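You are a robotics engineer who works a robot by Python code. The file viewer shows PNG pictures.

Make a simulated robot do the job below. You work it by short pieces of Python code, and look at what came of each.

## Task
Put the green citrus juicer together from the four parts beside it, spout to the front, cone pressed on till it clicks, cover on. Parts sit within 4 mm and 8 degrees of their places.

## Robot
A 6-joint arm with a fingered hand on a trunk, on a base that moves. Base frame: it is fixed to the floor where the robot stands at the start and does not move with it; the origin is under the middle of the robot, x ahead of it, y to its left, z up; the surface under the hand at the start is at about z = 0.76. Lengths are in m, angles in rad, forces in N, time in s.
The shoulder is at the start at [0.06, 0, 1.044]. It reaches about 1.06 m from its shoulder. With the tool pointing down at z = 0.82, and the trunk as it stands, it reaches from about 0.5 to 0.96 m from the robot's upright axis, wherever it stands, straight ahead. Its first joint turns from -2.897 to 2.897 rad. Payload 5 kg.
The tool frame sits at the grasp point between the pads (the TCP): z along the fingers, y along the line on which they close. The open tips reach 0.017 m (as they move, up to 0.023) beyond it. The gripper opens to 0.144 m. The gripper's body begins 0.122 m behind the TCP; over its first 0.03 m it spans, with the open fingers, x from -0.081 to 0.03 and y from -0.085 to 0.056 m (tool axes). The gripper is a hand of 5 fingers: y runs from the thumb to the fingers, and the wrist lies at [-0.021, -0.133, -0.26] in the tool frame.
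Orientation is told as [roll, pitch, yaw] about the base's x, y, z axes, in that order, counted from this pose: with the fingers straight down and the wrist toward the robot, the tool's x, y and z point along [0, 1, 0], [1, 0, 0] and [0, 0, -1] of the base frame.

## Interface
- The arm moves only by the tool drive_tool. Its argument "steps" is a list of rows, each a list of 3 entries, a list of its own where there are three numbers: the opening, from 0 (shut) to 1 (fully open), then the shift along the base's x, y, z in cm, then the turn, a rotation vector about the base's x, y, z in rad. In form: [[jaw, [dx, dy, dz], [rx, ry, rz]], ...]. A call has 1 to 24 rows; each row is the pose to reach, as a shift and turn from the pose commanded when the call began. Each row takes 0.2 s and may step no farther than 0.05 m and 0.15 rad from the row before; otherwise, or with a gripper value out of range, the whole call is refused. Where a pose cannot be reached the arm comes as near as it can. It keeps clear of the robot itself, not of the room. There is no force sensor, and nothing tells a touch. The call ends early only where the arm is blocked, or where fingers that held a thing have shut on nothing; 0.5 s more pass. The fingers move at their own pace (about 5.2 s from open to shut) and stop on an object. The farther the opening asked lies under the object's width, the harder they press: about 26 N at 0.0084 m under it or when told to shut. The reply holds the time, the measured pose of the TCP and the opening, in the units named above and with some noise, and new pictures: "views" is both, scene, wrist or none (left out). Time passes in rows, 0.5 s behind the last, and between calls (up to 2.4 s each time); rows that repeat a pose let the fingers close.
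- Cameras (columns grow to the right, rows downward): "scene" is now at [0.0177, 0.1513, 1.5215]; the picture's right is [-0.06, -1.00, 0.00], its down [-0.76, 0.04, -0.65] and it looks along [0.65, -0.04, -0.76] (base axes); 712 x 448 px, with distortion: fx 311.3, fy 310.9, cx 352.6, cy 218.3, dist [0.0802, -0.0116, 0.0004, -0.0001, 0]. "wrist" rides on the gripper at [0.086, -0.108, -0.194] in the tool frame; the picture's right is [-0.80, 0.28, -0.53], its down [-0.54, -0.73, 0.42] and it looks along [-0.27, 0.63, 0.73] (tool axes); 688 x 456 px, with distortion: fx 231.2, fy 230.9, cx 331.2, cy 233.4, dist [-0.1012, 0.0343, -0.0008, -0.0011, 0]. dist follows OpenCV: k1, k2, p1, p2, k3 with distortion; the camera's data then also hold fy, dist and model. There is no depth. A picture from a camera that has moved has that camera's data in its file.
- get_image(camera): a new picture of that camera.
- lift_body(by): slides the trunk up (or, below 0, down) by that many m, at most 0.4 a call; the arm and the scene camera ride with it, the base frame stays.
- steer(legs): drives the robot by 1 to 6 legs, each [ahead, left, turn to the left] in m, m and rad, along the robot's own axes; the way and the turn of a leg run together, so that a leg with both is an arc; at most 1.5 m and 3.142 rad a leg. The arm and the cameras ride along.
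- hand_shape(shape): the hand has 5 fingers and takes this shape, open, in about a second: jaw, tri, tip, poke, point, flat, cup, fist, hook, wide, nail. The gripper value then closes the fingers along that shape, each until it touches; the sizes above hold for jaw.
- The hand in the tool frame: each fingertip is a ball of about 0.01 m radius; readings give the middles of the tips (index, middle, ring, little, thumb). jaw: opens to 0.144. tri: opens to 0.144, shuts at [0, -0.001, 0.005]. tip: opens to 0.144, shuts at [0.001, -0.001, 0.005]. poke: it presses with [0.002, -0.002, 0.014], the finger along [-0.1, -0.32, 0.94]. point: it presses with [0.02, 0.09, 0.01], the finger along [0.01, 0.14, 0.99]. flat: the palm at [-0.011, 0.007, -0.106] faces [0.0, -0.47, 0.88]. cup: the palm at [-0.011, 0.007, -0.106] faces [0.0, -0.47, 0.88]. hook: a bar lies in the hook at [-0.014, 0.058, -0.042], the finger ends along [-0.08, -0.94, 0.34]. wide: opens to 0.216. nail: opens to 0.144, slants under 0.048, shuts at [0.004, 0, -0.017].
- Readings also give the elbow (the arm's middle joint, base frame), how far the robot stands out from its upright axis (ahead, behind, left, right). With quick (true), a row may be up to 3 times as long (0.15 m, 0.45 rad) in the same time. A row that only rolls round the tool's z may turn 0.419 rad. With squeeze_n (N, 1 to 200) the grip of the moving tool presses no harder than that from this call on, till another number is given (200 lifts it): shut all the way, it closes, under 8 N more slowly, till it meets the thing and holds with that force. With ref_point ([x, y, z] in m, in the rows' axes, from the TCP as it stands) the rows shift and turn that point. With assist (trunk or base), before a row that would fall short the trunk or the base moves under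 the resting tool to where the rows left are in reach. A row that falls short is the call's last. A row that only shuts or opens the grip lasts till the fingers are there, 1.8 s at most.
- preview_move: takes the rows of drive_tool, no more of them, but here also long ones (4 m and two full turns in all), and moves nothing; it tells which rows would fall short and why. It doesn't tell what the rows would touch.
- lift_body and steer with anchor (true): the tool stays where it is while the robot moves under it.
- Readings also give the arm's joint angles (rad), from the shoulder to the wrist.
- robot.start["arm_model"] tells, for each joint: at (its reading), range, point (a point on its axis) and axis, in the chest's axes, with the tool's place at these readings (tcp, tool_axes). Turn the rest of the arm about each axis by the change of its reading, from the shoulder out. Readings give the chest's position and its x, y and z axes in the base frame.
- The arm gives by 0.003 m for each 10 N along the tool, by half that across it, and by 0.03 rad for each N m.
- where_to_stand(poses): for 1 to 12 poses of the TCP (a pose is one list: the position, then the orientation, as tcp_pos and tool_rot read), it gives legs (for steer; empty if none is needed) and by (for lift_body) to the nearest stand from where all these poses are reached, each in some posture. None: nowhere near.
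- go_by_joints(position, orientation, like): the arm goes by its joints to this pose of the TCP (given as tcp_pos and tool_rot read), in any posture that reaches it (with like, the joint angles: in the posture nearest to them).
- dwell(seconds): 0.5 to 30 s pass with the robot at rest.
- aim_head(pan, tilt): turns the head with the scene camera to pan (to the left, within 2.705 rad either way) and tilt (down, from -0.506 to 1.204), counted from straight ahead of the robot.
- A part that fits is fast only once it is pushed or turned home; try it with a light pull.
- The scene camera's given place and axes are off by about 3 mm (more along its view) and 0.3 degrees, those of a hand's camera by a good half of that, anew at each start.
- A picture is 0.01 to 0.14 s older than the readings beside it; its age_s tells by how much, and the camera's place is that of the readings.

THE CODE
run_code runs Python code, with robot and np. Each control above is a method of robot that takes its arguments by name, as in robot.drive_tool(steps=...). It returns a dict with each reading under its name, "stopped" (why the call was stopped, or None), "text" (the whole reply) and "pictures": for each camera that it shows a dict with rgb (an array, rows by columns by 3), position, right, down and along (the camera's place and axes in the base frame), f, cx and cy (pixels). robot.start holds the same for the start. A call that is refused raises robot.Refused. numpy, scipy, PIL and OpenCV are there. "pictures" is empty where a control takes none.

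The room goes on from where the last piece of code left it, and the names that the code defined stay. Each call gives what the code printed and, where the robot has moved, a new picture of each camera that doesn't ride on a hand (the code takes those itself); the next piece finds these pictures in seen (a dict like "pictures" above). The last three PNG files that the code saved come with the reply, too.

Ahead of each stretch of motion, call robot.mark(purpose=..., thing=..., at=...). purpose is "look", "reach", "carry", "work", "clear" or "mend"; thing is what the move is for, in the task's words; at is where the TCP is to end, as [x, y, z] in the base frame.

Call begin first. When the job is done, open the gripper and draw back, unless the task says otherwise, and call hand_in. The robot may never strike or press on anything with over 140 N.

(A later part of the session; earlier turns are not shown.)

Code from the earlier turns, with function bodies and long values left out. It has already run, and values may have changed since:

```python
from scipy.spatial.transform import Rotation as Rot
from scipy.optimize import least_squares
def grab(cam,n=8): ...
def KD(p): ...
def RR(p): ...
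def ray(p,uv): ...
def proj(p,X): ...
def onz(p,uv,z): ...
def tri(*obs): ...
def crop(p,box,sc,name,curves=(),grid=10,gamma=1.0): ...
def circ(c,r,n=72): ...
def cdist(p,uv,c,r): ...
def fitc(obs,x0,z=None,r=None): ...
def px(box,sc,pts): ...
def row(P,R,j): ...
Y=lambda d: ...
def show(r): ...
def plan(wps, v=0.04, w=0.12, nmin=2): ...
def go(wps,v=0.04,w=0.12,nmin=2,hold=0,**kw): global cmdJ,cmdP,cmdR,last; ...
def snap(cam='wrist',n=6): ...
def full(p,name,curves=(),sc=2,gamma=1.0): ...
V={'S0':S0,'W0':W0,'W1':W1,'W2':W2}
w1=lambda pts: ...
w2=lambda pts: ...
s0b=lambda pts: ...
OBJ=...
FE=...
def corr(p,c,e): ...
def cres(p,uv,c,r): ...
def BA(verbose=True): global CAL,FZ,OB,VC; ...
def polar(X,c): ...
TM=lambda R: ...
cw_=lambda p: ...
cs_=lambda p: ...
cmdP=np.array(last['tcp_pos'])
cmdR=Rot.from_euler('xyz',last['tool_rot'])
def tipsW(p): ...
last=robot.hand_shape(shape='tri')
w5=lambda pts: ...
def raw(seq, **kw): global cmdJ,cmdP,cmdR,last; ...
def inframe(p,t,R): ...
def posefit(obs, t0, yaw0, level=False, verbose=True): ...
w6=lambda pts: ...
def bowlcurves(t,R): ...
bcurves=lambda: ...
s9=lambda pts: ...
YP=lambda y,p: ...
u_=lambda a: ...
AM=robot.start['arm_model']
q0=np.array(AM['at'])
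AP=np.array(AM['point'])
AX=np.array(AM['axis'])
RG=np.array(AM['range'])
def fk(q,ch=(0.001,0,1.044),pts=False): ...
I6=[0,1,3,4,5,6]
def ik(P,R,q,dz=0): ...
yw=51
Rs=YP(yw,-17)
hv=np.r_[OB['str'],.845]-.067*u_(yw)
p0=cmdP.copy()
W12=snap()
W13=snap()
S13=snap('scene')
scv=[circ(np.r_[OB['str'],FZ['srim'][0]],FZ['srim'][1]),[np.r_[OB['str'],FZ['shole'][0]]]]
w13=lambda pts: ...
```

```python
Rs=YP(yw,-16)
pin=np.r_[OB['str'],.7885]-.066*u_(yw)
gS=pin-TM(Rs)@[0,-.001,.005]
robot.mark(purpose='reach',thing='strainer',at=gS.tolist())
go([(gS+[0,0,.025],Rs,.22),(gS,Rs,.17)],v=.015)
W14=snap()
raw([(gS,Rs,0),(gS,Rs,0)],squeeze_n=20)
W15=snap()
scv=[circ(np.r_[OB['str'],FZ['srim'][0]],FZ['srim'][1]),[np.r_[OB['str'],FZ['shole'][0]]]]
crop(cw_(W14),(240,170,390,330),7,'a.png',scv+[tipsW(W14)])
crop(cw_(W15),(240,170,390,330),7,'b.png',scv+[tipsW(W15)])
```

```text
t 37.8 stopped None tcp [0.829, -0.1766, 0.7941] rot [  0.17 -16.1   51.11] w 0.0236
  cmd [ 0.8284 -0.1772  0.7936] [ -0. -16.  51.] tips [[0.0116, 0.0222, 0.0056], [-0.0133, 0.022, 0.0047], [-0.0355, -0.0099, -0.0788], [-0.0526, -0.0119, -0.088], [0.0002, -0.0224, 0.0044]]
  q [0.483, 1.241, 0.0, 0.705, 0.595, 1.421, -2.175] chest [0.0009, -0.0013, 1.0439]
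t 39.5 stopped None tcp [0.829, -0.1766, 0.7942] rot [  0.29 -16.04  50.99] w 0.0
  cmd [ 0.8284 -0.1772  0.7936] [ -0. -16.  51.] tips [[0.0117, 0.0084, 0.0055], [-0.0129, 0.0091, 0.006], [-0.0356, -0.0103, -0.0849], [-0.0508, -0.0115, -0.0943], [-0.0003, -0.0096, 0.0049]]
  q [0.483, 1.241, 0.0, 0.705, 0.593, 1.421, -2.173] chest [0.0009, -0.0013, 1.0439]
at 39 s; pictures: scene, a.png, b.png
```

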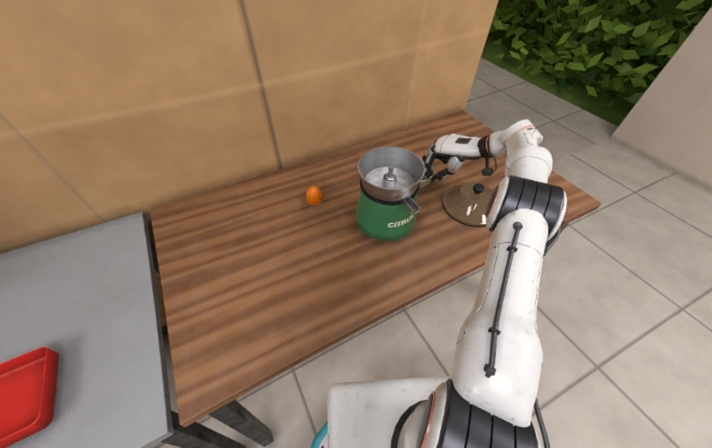

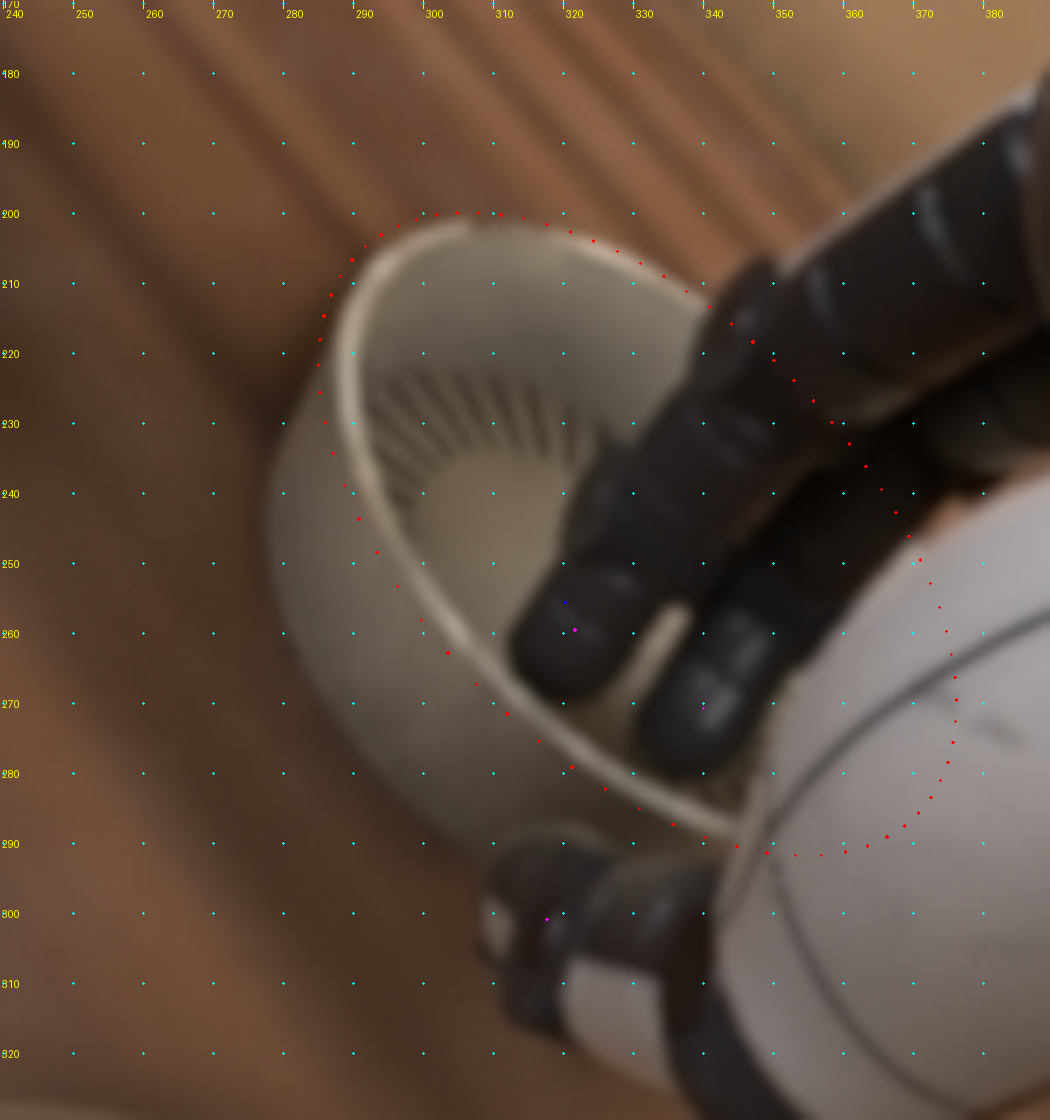

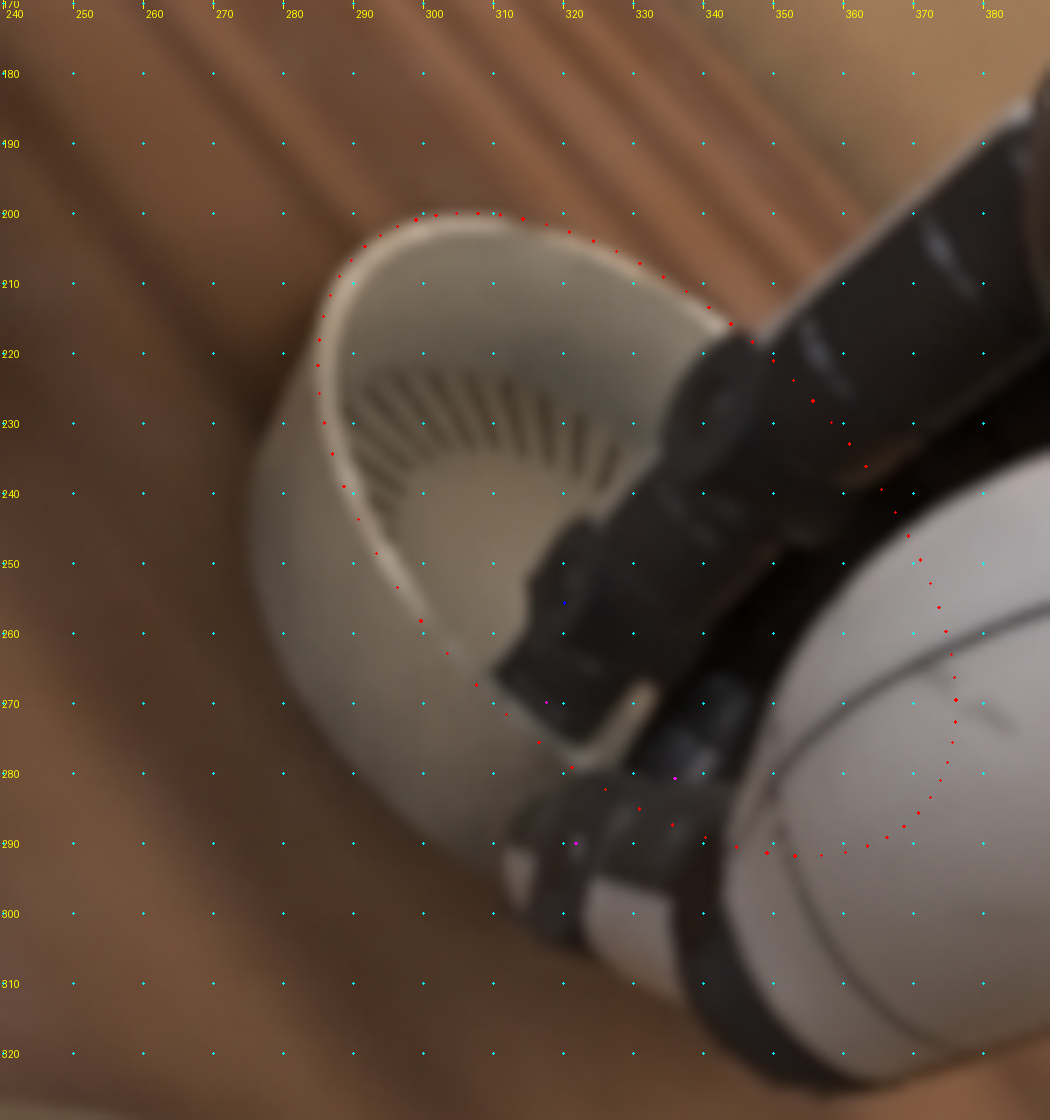

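```python
robot.mark(purpose='carry',thing='strainer',at=(np.r_[OB['base'],.99]-.066*u_(yw)).tolist())
go([(gS+[0,0,.045],Rs,0)],v=.012)
W16=snap(); crop(cw_(W16),(240,170,390,330),7,'a.png')
```

```text
t 41.0 stopped None tcp [0.8279, -0.1771, 0.8395] rot [  0.17 -15.99  50.99] w 0.0
  cmd [ 0.8284 -0.1772  0.8386] [ -0. -16.  51.] tips [[0.0131, 0.0078, 0.006], [-0.0129, 0.0091, 0.006], [-0.0359, -0.0056, -0.0924], [-0.0518, -0.0077, -0.1001], [-0.0003, -0.0096, 0.0049]]
  q [0.483, 1.176, 0.0, 0.709, 0.56, 1.459, -2.135] chest [0.0009, -0.0013, 1.0439]
at 41 s; pictures: scene, a.png
```

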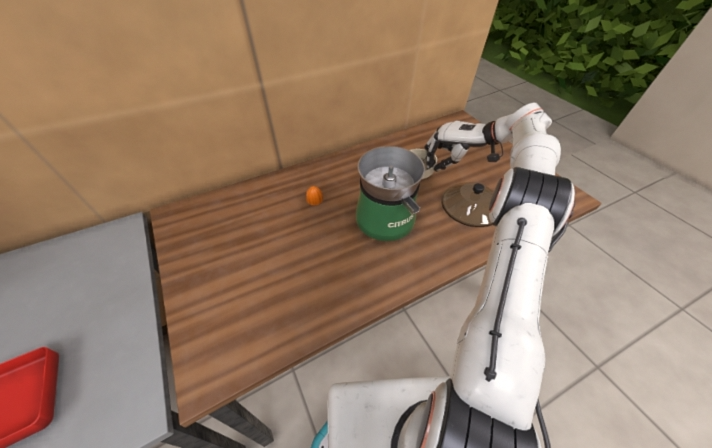

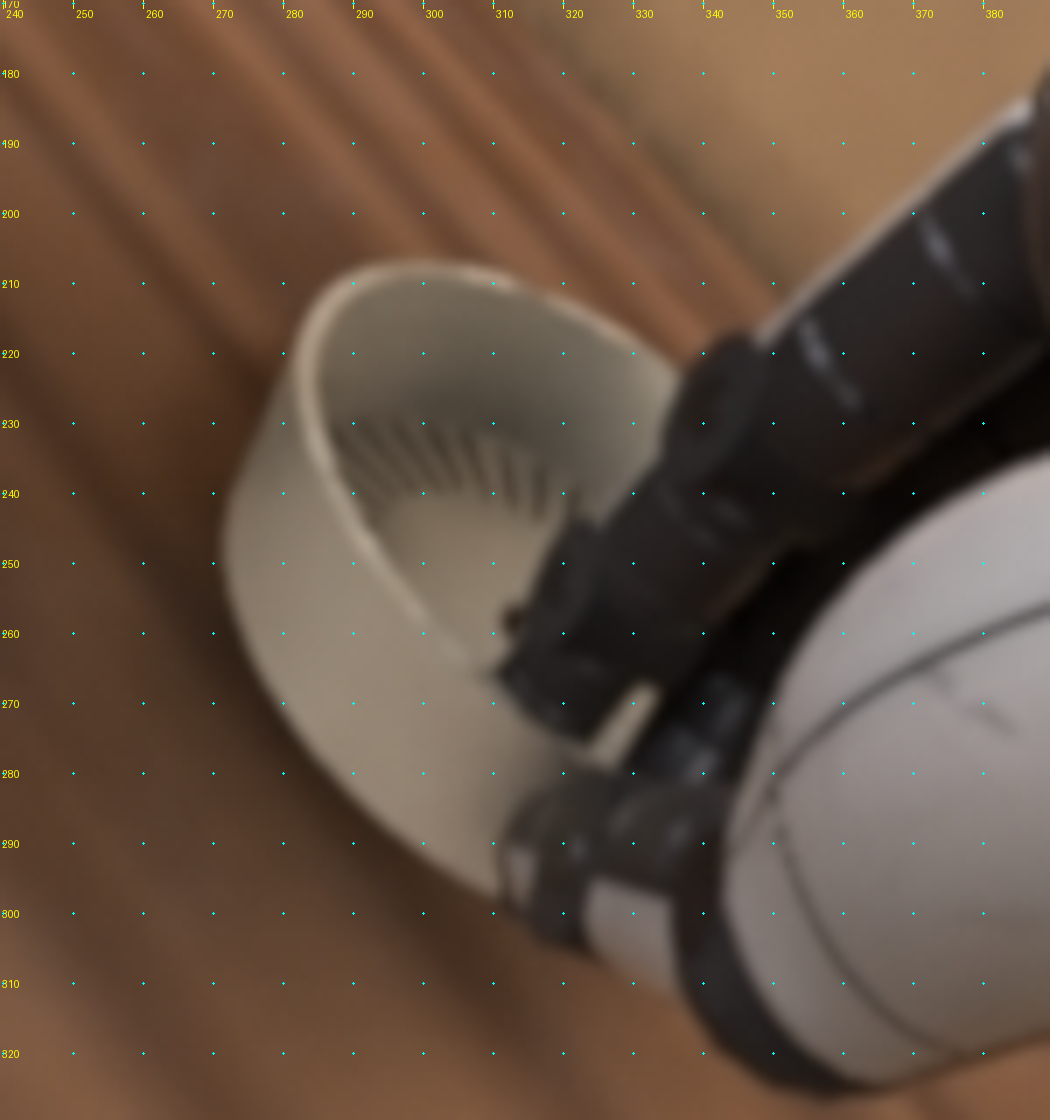

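```python
w14=lambda pts:px((240,170),7,pts)
r14=w14([(335,370),(345,300),(385,248),(460,220),(570,232),(680,290),(355,480),(420,605),(520,725),(620,795),(715,836)])
b14=w14([(265,530),(285,640),(350,745),(450,830)])
r15=w14([(315,370),(328,290),(370,240),(460,213),(570,229),(710,305),(340,485),(405,608),(570,765)])
b15=w14([(247,540),(268,650),(335,760),(470,866)])
r16=w14([(295,370),(310,310),(350,273),(420,258),(510,274),(620,325),(318,470),(365,555),(415,618),(590,762)])
b16=w14([(221,560),(240,650),(300,742),(390,828),(480,890)])
SR=('c',.0365,.0695); SB=('c',0,.0605)
posefit([(cw_(W14),SR,r14),(cw_(W14),SB,b14)],[.87,-.125,.76],0)
posefit([(cw_(W14),SR,r14),(cw_(W14),SB,b14)],[.87,-.125,.76],0,level=True)
posefit([(cw_(W15),SR,r15),(cw_(W15),SB,b15)],[.87,-.125,.76],0)
t16,R16=posefit([(cw_(W16),SR,r16),(cw_(W16),SB,b16)],[.87,-.125,.80],0)
print(Y(yw).inv().apply(R16.as_rotvec(degrees=True)), t16-W16['tcp'])
```

```text
pos [ 0.8716 -0.1252  0.7573] tilt [0.61 1.22] yaw 4.43 res [0.52, 0.91]
pos [ 0.8718 -0.1264  0.7586] tilt [-0.  0.] yaw -0.14 res [0.52, 1.08]
pos [ 0.8599 -0.135   0.7679] tilt [-1.64  0.89] yaw 0.73 res [0.52, 1.05]
pos [ 0.858  -0.1369  0.8056] tilt [-8.01  4.45] yaw -2.16 res [0.62, 1.03]
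[-1.75634585  8.99703456 -2.15464355] [ 0.03013489  0.04020779 -0.03385009]
at 41 s; pictures: none, as the robot has not moved
```

```python
hvS=np.r_[OB['base'],1.035]-.062*u_(yw)-TM(Rs)@[0,-.001,.005]
go([(gS+[-.008,0,.19],Rs,0),([.765,-.145,1.06],Rs,0),([.68,-.08,1.062],Rs,0),(hvS,Rs,0)],v=.028)
W17=snap(); S17=snap('scene')
crop(cw_(W17),(200,170,390,370),6,'a.png',[circ(np.r_[OB['b12'],.9772],.0893),[np.r_[OB['base'],.9748]]])
crop(cs_(S17),(345,115,435,205),12,'b.png',[circ(np.r_[OB['b12'],.9772],.0893),[np.r_[OB['base'],z] for z in (.9748,1.0)]])
```

```text
t 44.9 stopped None tcp [0.6324, -0.0445, 1.0407] rot [  0.11 -16.04  51.05] w 0.0
  cmd [ 0.6312 -0.0445  1.0401] [ -0. -16.  51.] tips [[0.0131, 0.0078, 0.006], [-0.0122, 0.0097, 0.0055], [-0.0359, -0.0056, -0.0924], [-0.0518, -0.0077, -0.1001], [-0.0003, -0.0096, 0.0049]]
  q [0.431, 0.223, 0.0, 1.752, 0.639, 1.347, -2.147] chest [0.0007, 0.0002, 1.0434]
at 45 s; pictures: scene, a.png, b.png
```

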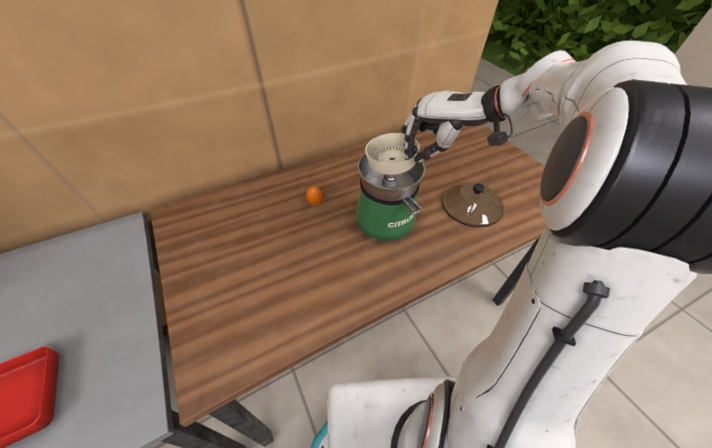

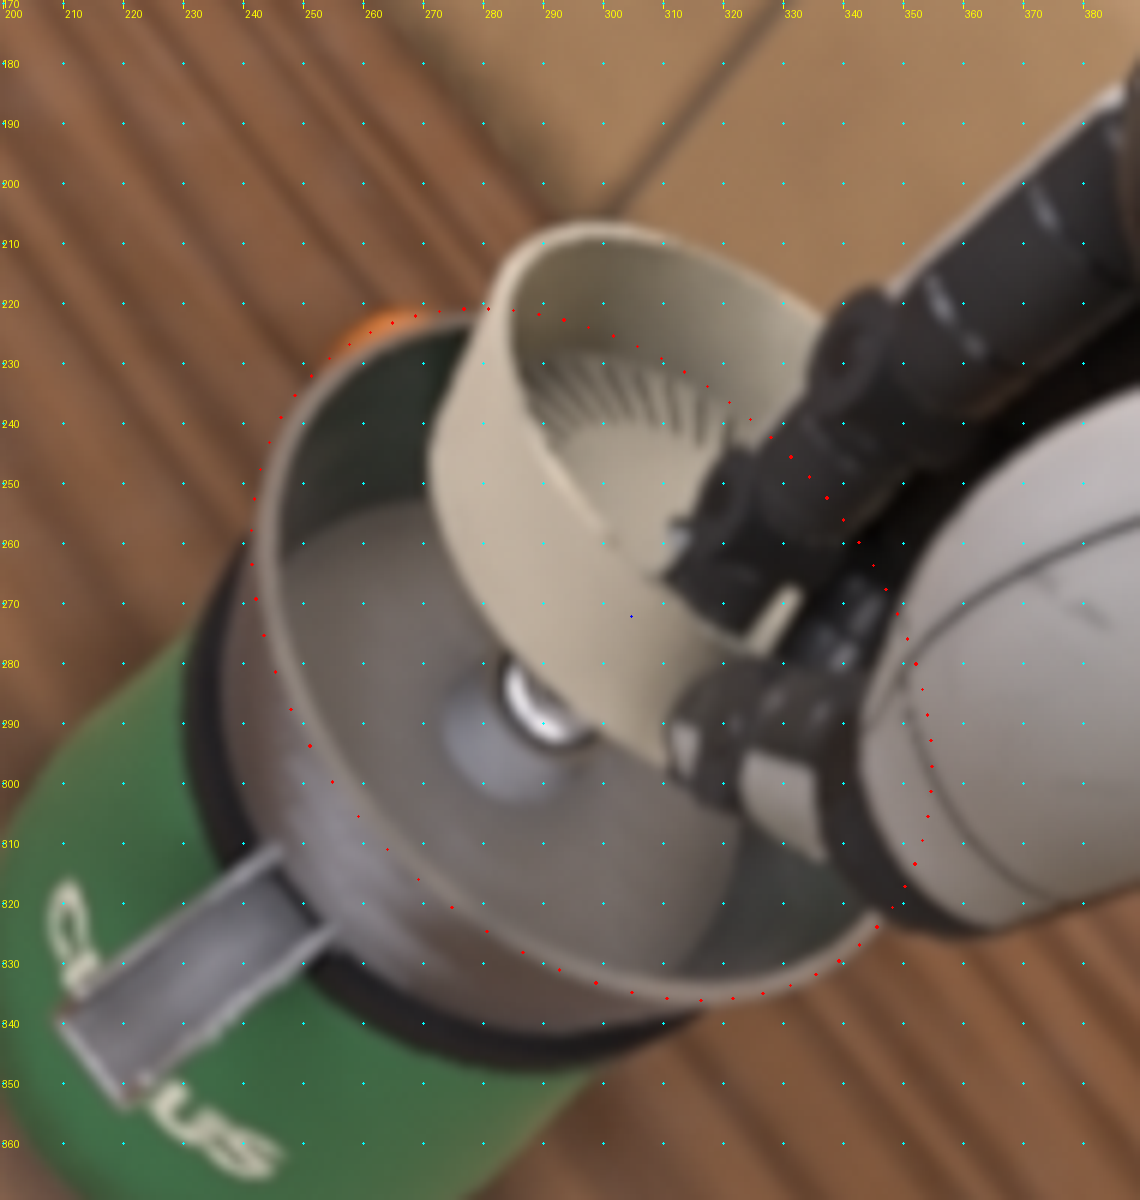

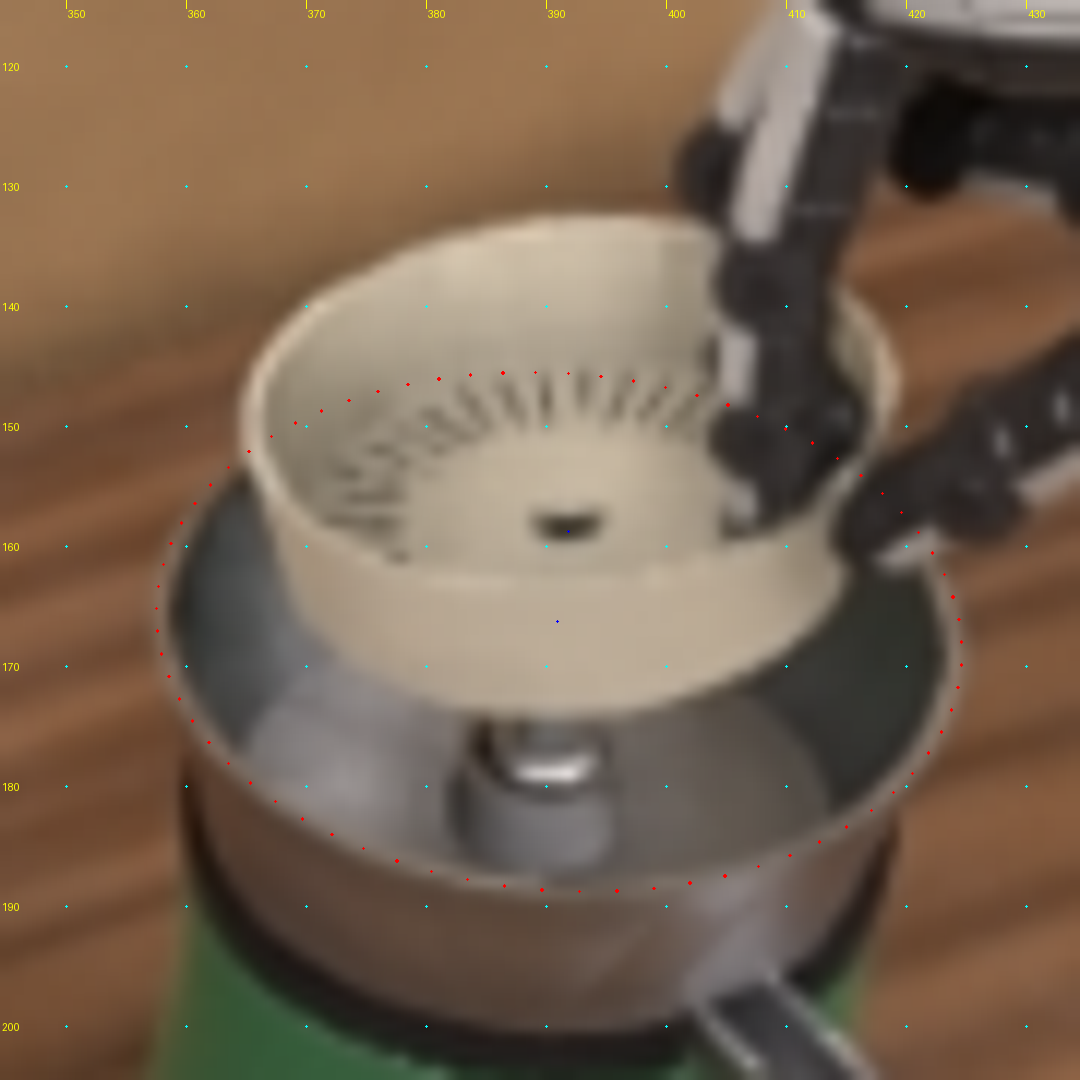

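```python
V['W17']=W17; V['S17']=S17
w17=lambda pts:px((200,170),6,pts); s17=lambda pts:px((345,115),12,pts)
FE['rim12'][3]['W17']=w17([(253,530),(268,445),(320,365),(440,312),(600,985),(710,1004),(800,985),(875,932),(268,640)])
FE['rim12'][3]['S17']=s17([(154,610),(175,535),(220,475),(190,720),(290,815),(420,872),(580,895),(740,873),(880,805),(950,715),(964,650),(940,565)])
BA(False); print(OB['base'],FZ['shaft'],FZ['collar'],OB['b12'],FZ['rim12'])
r17s=s17([(238,420),(265,342),(340,278),(450,230),(580,211),(700,221),(865,305),(900,385),(480,590),(600,590),(700,570),(320,545)])
b17s=s17([(350,668),(450,708),(550,718),(680,698),(790,645)])
r17w=w17([(497,280),(520,245),(560,225),(600,220),(690,237),(790,290),(520,420),(560,490),(600,538),(742,652)])
b17w=w17([(428,470),(445,555),(497,638),(570,708),(650,762)])
o17=[(VC['W17'],SR,r17w),(VC['W17'],('c',0,.062),b17w),(VC['S17'],SR,r17s),(VC['S17'],('c',0,.062),b17s),(VC['S17'],('p',[[0,0,.003]]),s17([(566,518)]))]
t17,R17=posefit(o17,[.67,.004,1.0],0)
print(Y(yw).inv().apply(R17.as_rotvec(degrees=True)), t17[:2]-OB['base'])
crop(VC['S17'],(345,115,435,205),12,'b.png',[t17+R17.apply(c) for c in (circ([0,0,.0365],.0695),circ([0,0,0],.062),circ([0,0,0.003],.008,20))]+[tipsW(W17)],grid=0)
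crop(VC['W17'],(250,190,370,320),9,'a.png',[t17+R17.apply(c) for c in (circ([0,0,.0365],.0695),circ([0,0,0],.062),circ([0,0,0.003],.008,20))]+[tipsW(W17)],grid=0)
print(tipsW(W17)[4],polar(tipsW(W17)[4:],OB['base']))
```

```text
[0.67045989 0.00399674] [0.97476776] [0.93889078] [0.67032974 0.00460178] [0.97693453 0.08954107]
pos [0.6693 0.0042 1.0001] tilt [-6.78  3.47] yaw 21.32 res [0.55, 0.73, 0.17, 0.29, 0.38]
[-0.16754974  7.65948743 21.28404416] [-0.00118257  0.0001891 ]
[ 0.62767719 -0.05080435  1.03333725] [[69.5, 232.0]]
at 45 s; pictures: b.png, a.png
```

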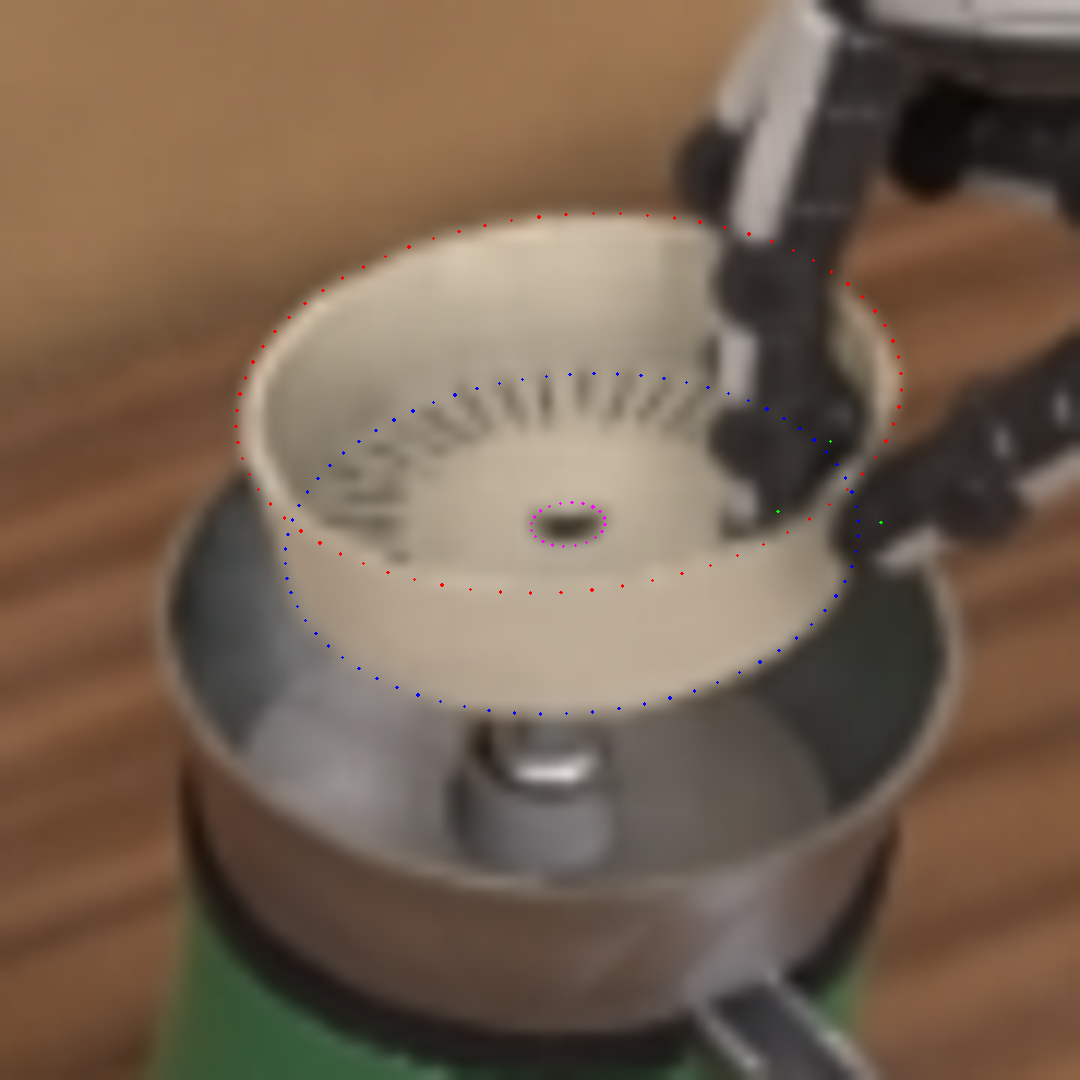

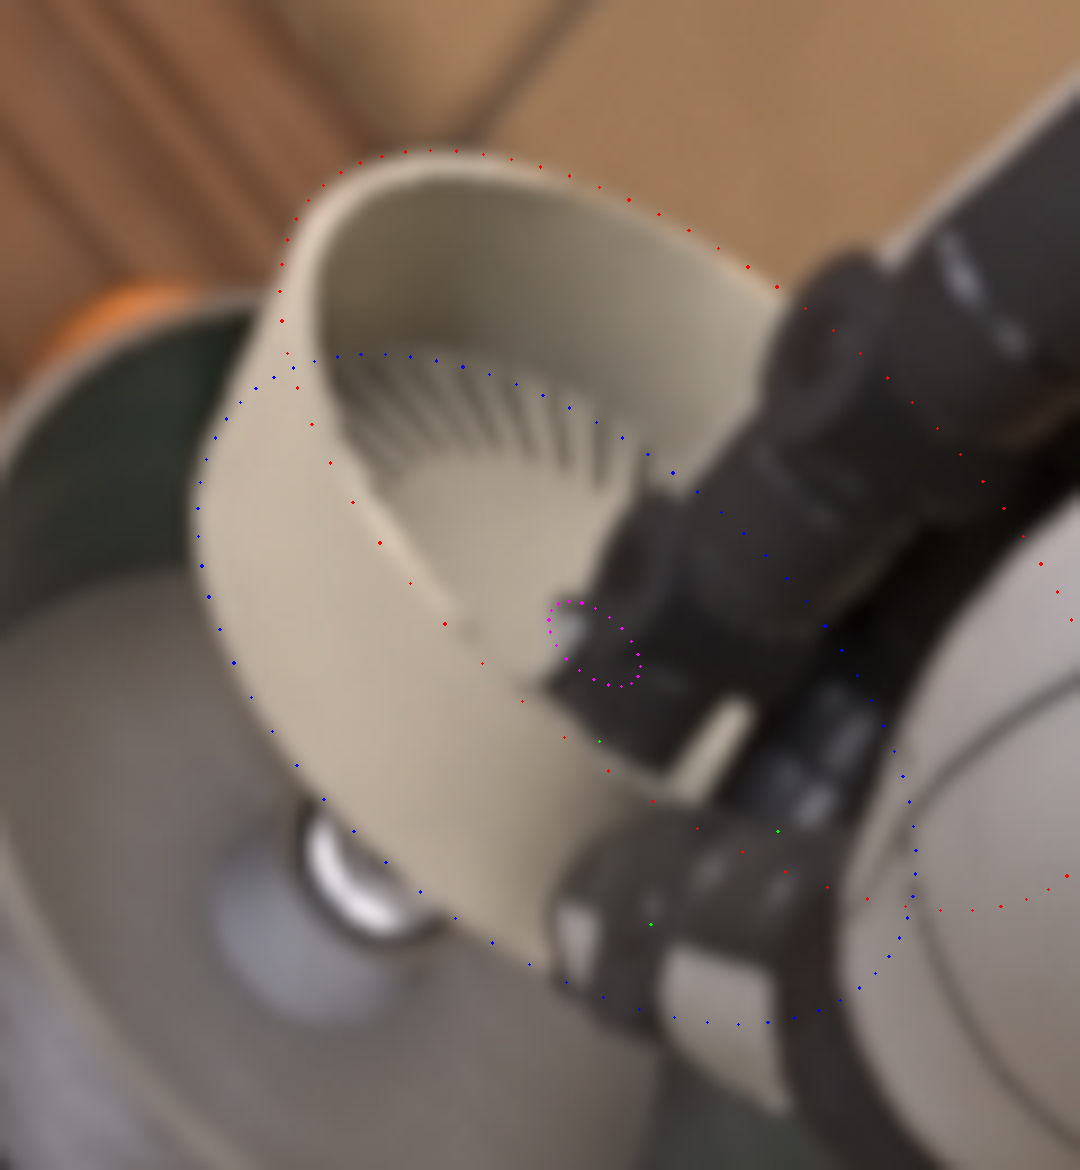

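```python
go([(cmdP+[.001,-.0005,-.044],Rs,0)],v=.008)
W18=snap(); S18=snap('scene')
crop(cw_(W18),(230,190,390,350),7,'a.png',[circ(np.r_[OB['b12'],.9772],.0893),[np.r_[OB['base'],.9748]]])
crop(cs_(S18),(345,125,445,205),12,'b.png',[circ(np.r_[OB['b12'],.9772],.0893),[np.r_[OB['base'],z] for z in (.9748,)],[np.r_[OB['b12'],.9772]-.0855*u_(yw)],tipsW(W18)])
```

```text
t 46.6 stopped None tcp [0.6325, -0.0441, 0.9963] rot [  0.34 -15.99  50.99] w 0.0
  cmd [ 0.6322 -0.045   0.9961] [ -0. -16.  51.] tips [[0.0114, 0.0079, 0.0064], [-0.0122, 0.0097, 0.0055], [-0.0359, -0.0056, -0.0924], [-0.0518, -0.0077, -0.1001], [-0.0003, -0.0096, 0.0049]]
  q [0.433, 0.269, 0.0, 1.806, 0.702, 1.286, -2.222] chest [0.0007, 0.0002, 1.0434]
at 47 s; pictures: scene, a.png, b.png
```

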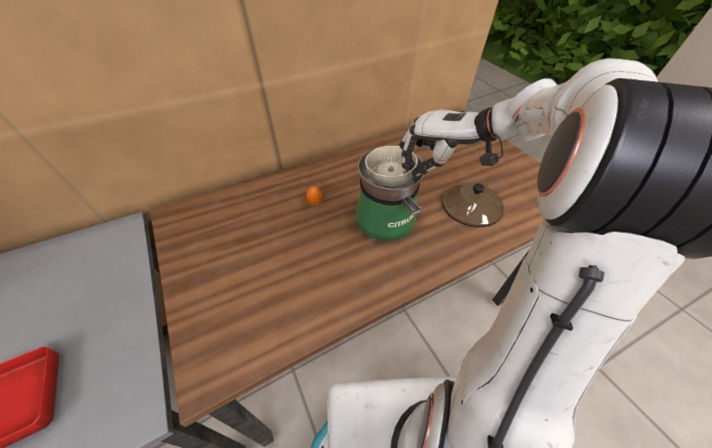

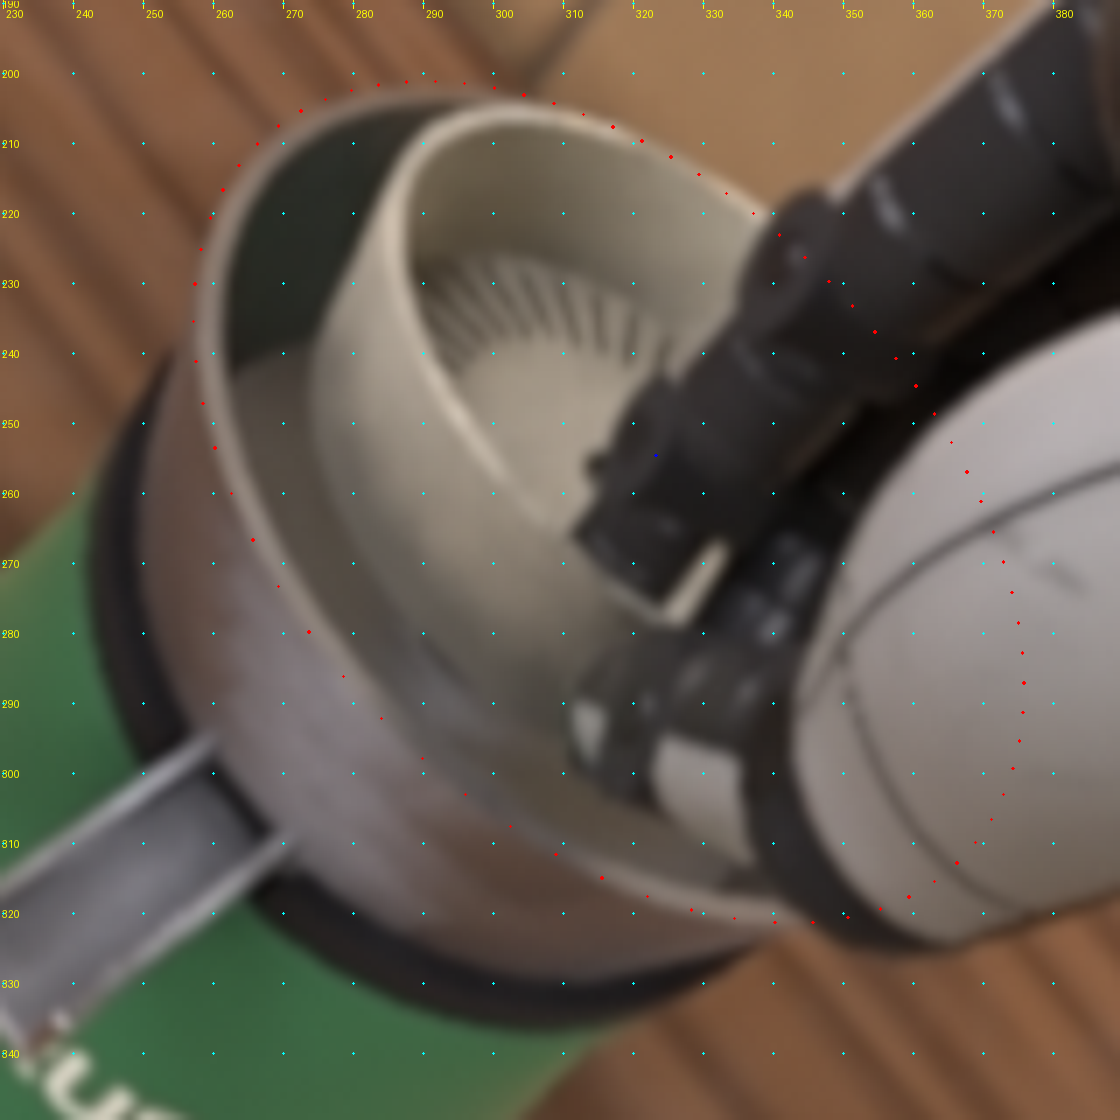

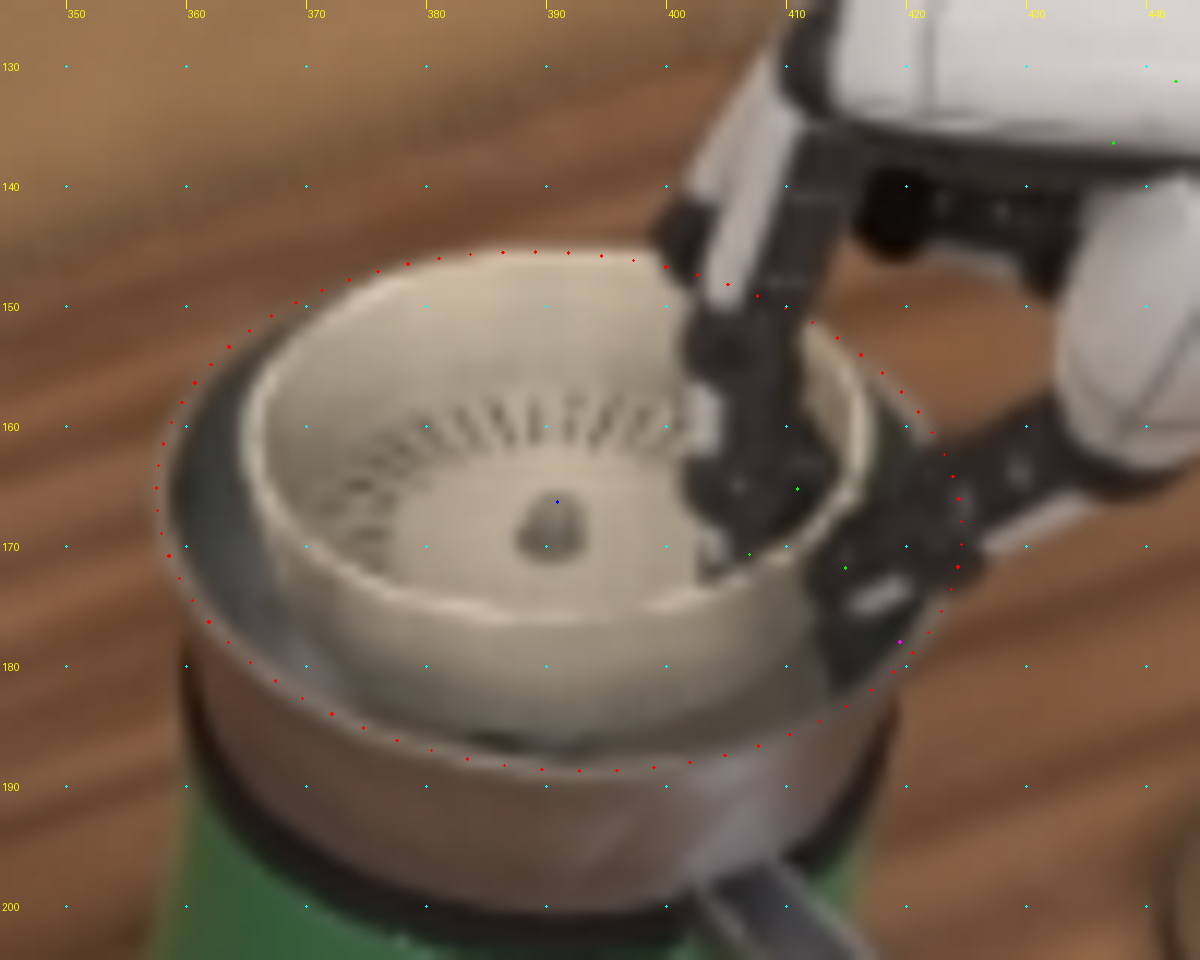

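```python
V['W18']=W18; V['S18']=S18
w18=lambda pts:px((230,190),7,pts); s18=lambda pts:px((345,125),12,pts)
FE['rim12'][3]['W18']=w18([(198,310),(215,215),(270,135),(400,85),(220,460),(640,890),(760,920)])
FE['rim12'][3]['S18']=FE['rim12'][3]['S17']
BA(False)
r18s=s18([(239,440),(262,375),(335,312),(440,262),(570,246),(650,250),(850,370),(874,440),(470,620),(580,625),(700,604),(320,565)])
r18w=w18([(385,205),(405,150),(450,113),(510,100),(610,122),(720,178),(410,350),(460,440),(510,505),(662,625)])
b18w=w18([(311,400),(325,490)])
o18=[(VC['W18'],SR,r18w),(VC['W18'],('c',0,.062),b18w),(VC['S18'],SR,r18s),(VC['S18'],('c',.003,.008),s18([(515,542),(587,538),(550,564)]))]
t18,R18=posefit(o18,[.67,.004,.96],0)
print(Y(yw).inv().apply(R18.apply([0,0,1])), t18[:2]-OB['base'])
print(tipsW(W18)[4],polar(tipsW(W18)[4:],OB['base']))
```

```text
pos [0.6704 0.004  0.9591] tilt [-4.1   2.96] yaw -3.27 res [0.49, 0.54, 0.31, 0.33]
[0.08809489 0.00488392 0.99610011] [-1.29054993e-04 -9.55693058e-05]
[ 0.62775121 -0.05039277  0.98894404] [[69.3, 231.9]]
at 47 s; pictures: none, as the robot has not moved
```

```python
pinw=cmdP+TM(Rs)@[0,-.001,.005]
Rs2=YP(yw,-12)
p2=pinw+.0021*u_(yw)+[0,0,-.0105]-TM(Rs2)@[0,-.001,.005]
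go([(p2,Rs2,0)],v=.0025)
W19=snap(); S19=snap('scene')
crop(cw_(W19),(230,190,390,350),7,'a.png',[circ(np.r_[OB['b12'],.9772],.0893),[np.r_[OB['base'],.9748]]])
crop(cs_(S19),(345,125,445,205),12,'b.png',[circ(np.r_[OB['b12'],.9772],.0893),[np.r_[OB['base'],z] for z in (.9748,.942)],[np.r_[OB['b12'],.9772]-.0855*u_(yw)],tipsW(W19)])
```

```text
t 48.0 stopped None tcp [0.6341, -0.0425, 0.986] rot [  0.06 -12.2   50.99] w 0.0
  cmd [ 0.6337 -0.0431  0.9856] [ -0. -12.  51.] tips [[0.0114, 0.0079, 0.0064], [-0.0122, 0.0097, 0.0055], [-0.0359, -0.0056, -0.0924], [-0.0518, -0.0077, -0.1001], [-0.0003, -0.0096, 0.0049]]
  q [0.4, 0.276, 0.0, 1.791, 0.649, 1.239, -2.145] chest [0.0007, 0.0002, 1.0434]
at 48 s; pictures: scene, a.png, b.png
```

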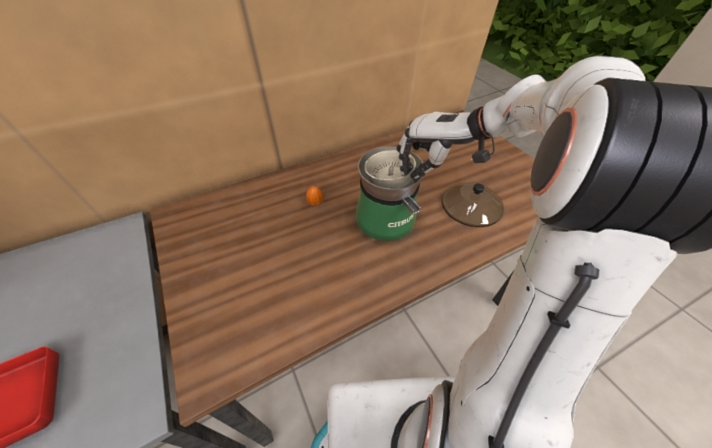

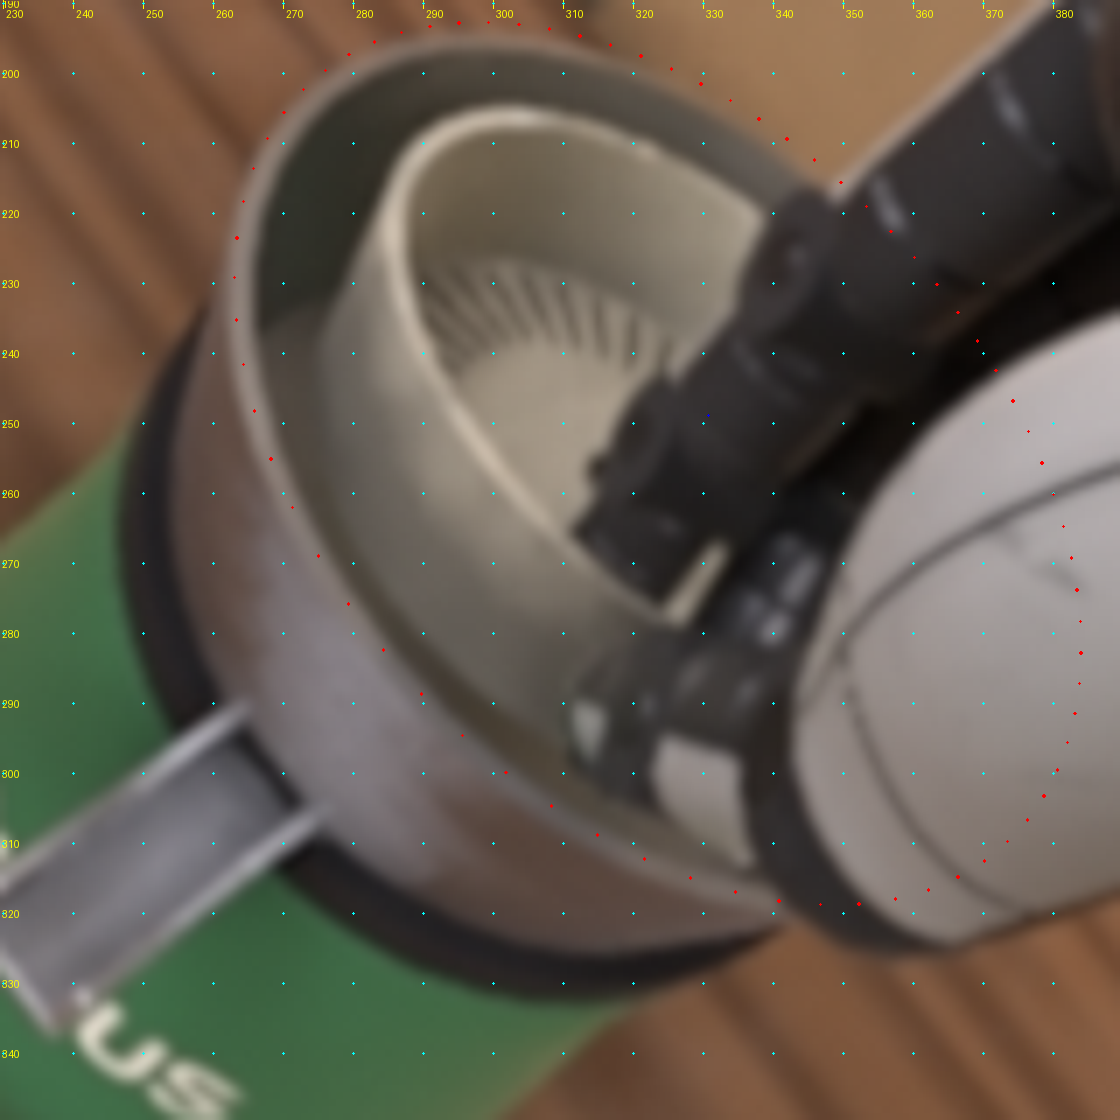

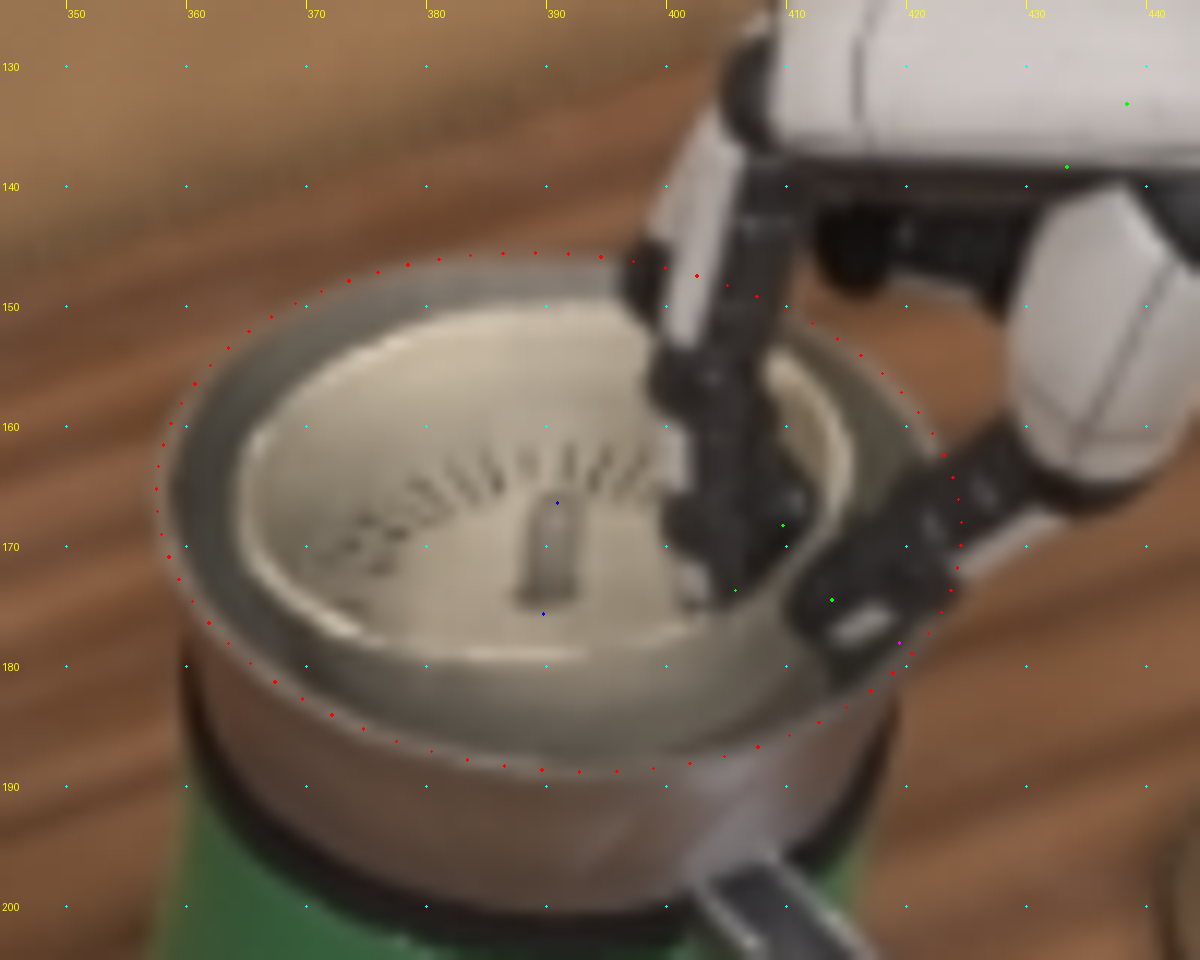

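```python
p0=cmdP.copy(); uu=u_(yw); ez=np.array([0,0,1.])
robot.mark(purpose='clear',thing='strainer',at=(p0+.055*ez-.006*uu).tolist())
raw([(p0+a*uu+b*ez,Rs2,j) for a,b,j in [(.0004,.0006,.1),(.0006,.0015,.14),(.0006,.0038,.18),(0,.007,.22),(-.001,.011,.26),(-.002,.017,.3),(-.004,.028,.34),(-.005,.044,.38),(-.006,.055,.42)]])
W20=snap(); S20=snap('scene')
cv_=[circ(np.r_[OB['b12'],.9772],.0893),circ(np.r_[OB['base'],.9755],.0695),[np.r_[OB['base'],z] for z in (.9748,.942)]]
crop(cw_(W20),(210,190,380,360),6,'a.png',cv_)
crop(cs_(S20),(345,125,445,225),11,'b.png',cv_)
```

```text
t 51.3 stopped None tcp [0.6301, -0.0462, 1.0408] rot [  0.06 -12.2   50.99] w 0.0599
  cmd [ 0.6299 -0.0477  1.0406] [ -0. -12.  51.] tips [[0.0112, 0.0401, 0.0065], [-0.012, 0.0389, 0.0052], [-0.0354, -0.01, -0.0794], [-0.0504, -0.0112, -0.0875], [0.0004, -0.0418, 0.0051]]
  q [0.412, 0.22, 0.0, 1.723, 0.564, 1.335, -2.073] chest [0.0006, 0.0002, 1.0434]
at 51 s; pictures: scene, a.png, b.png
```

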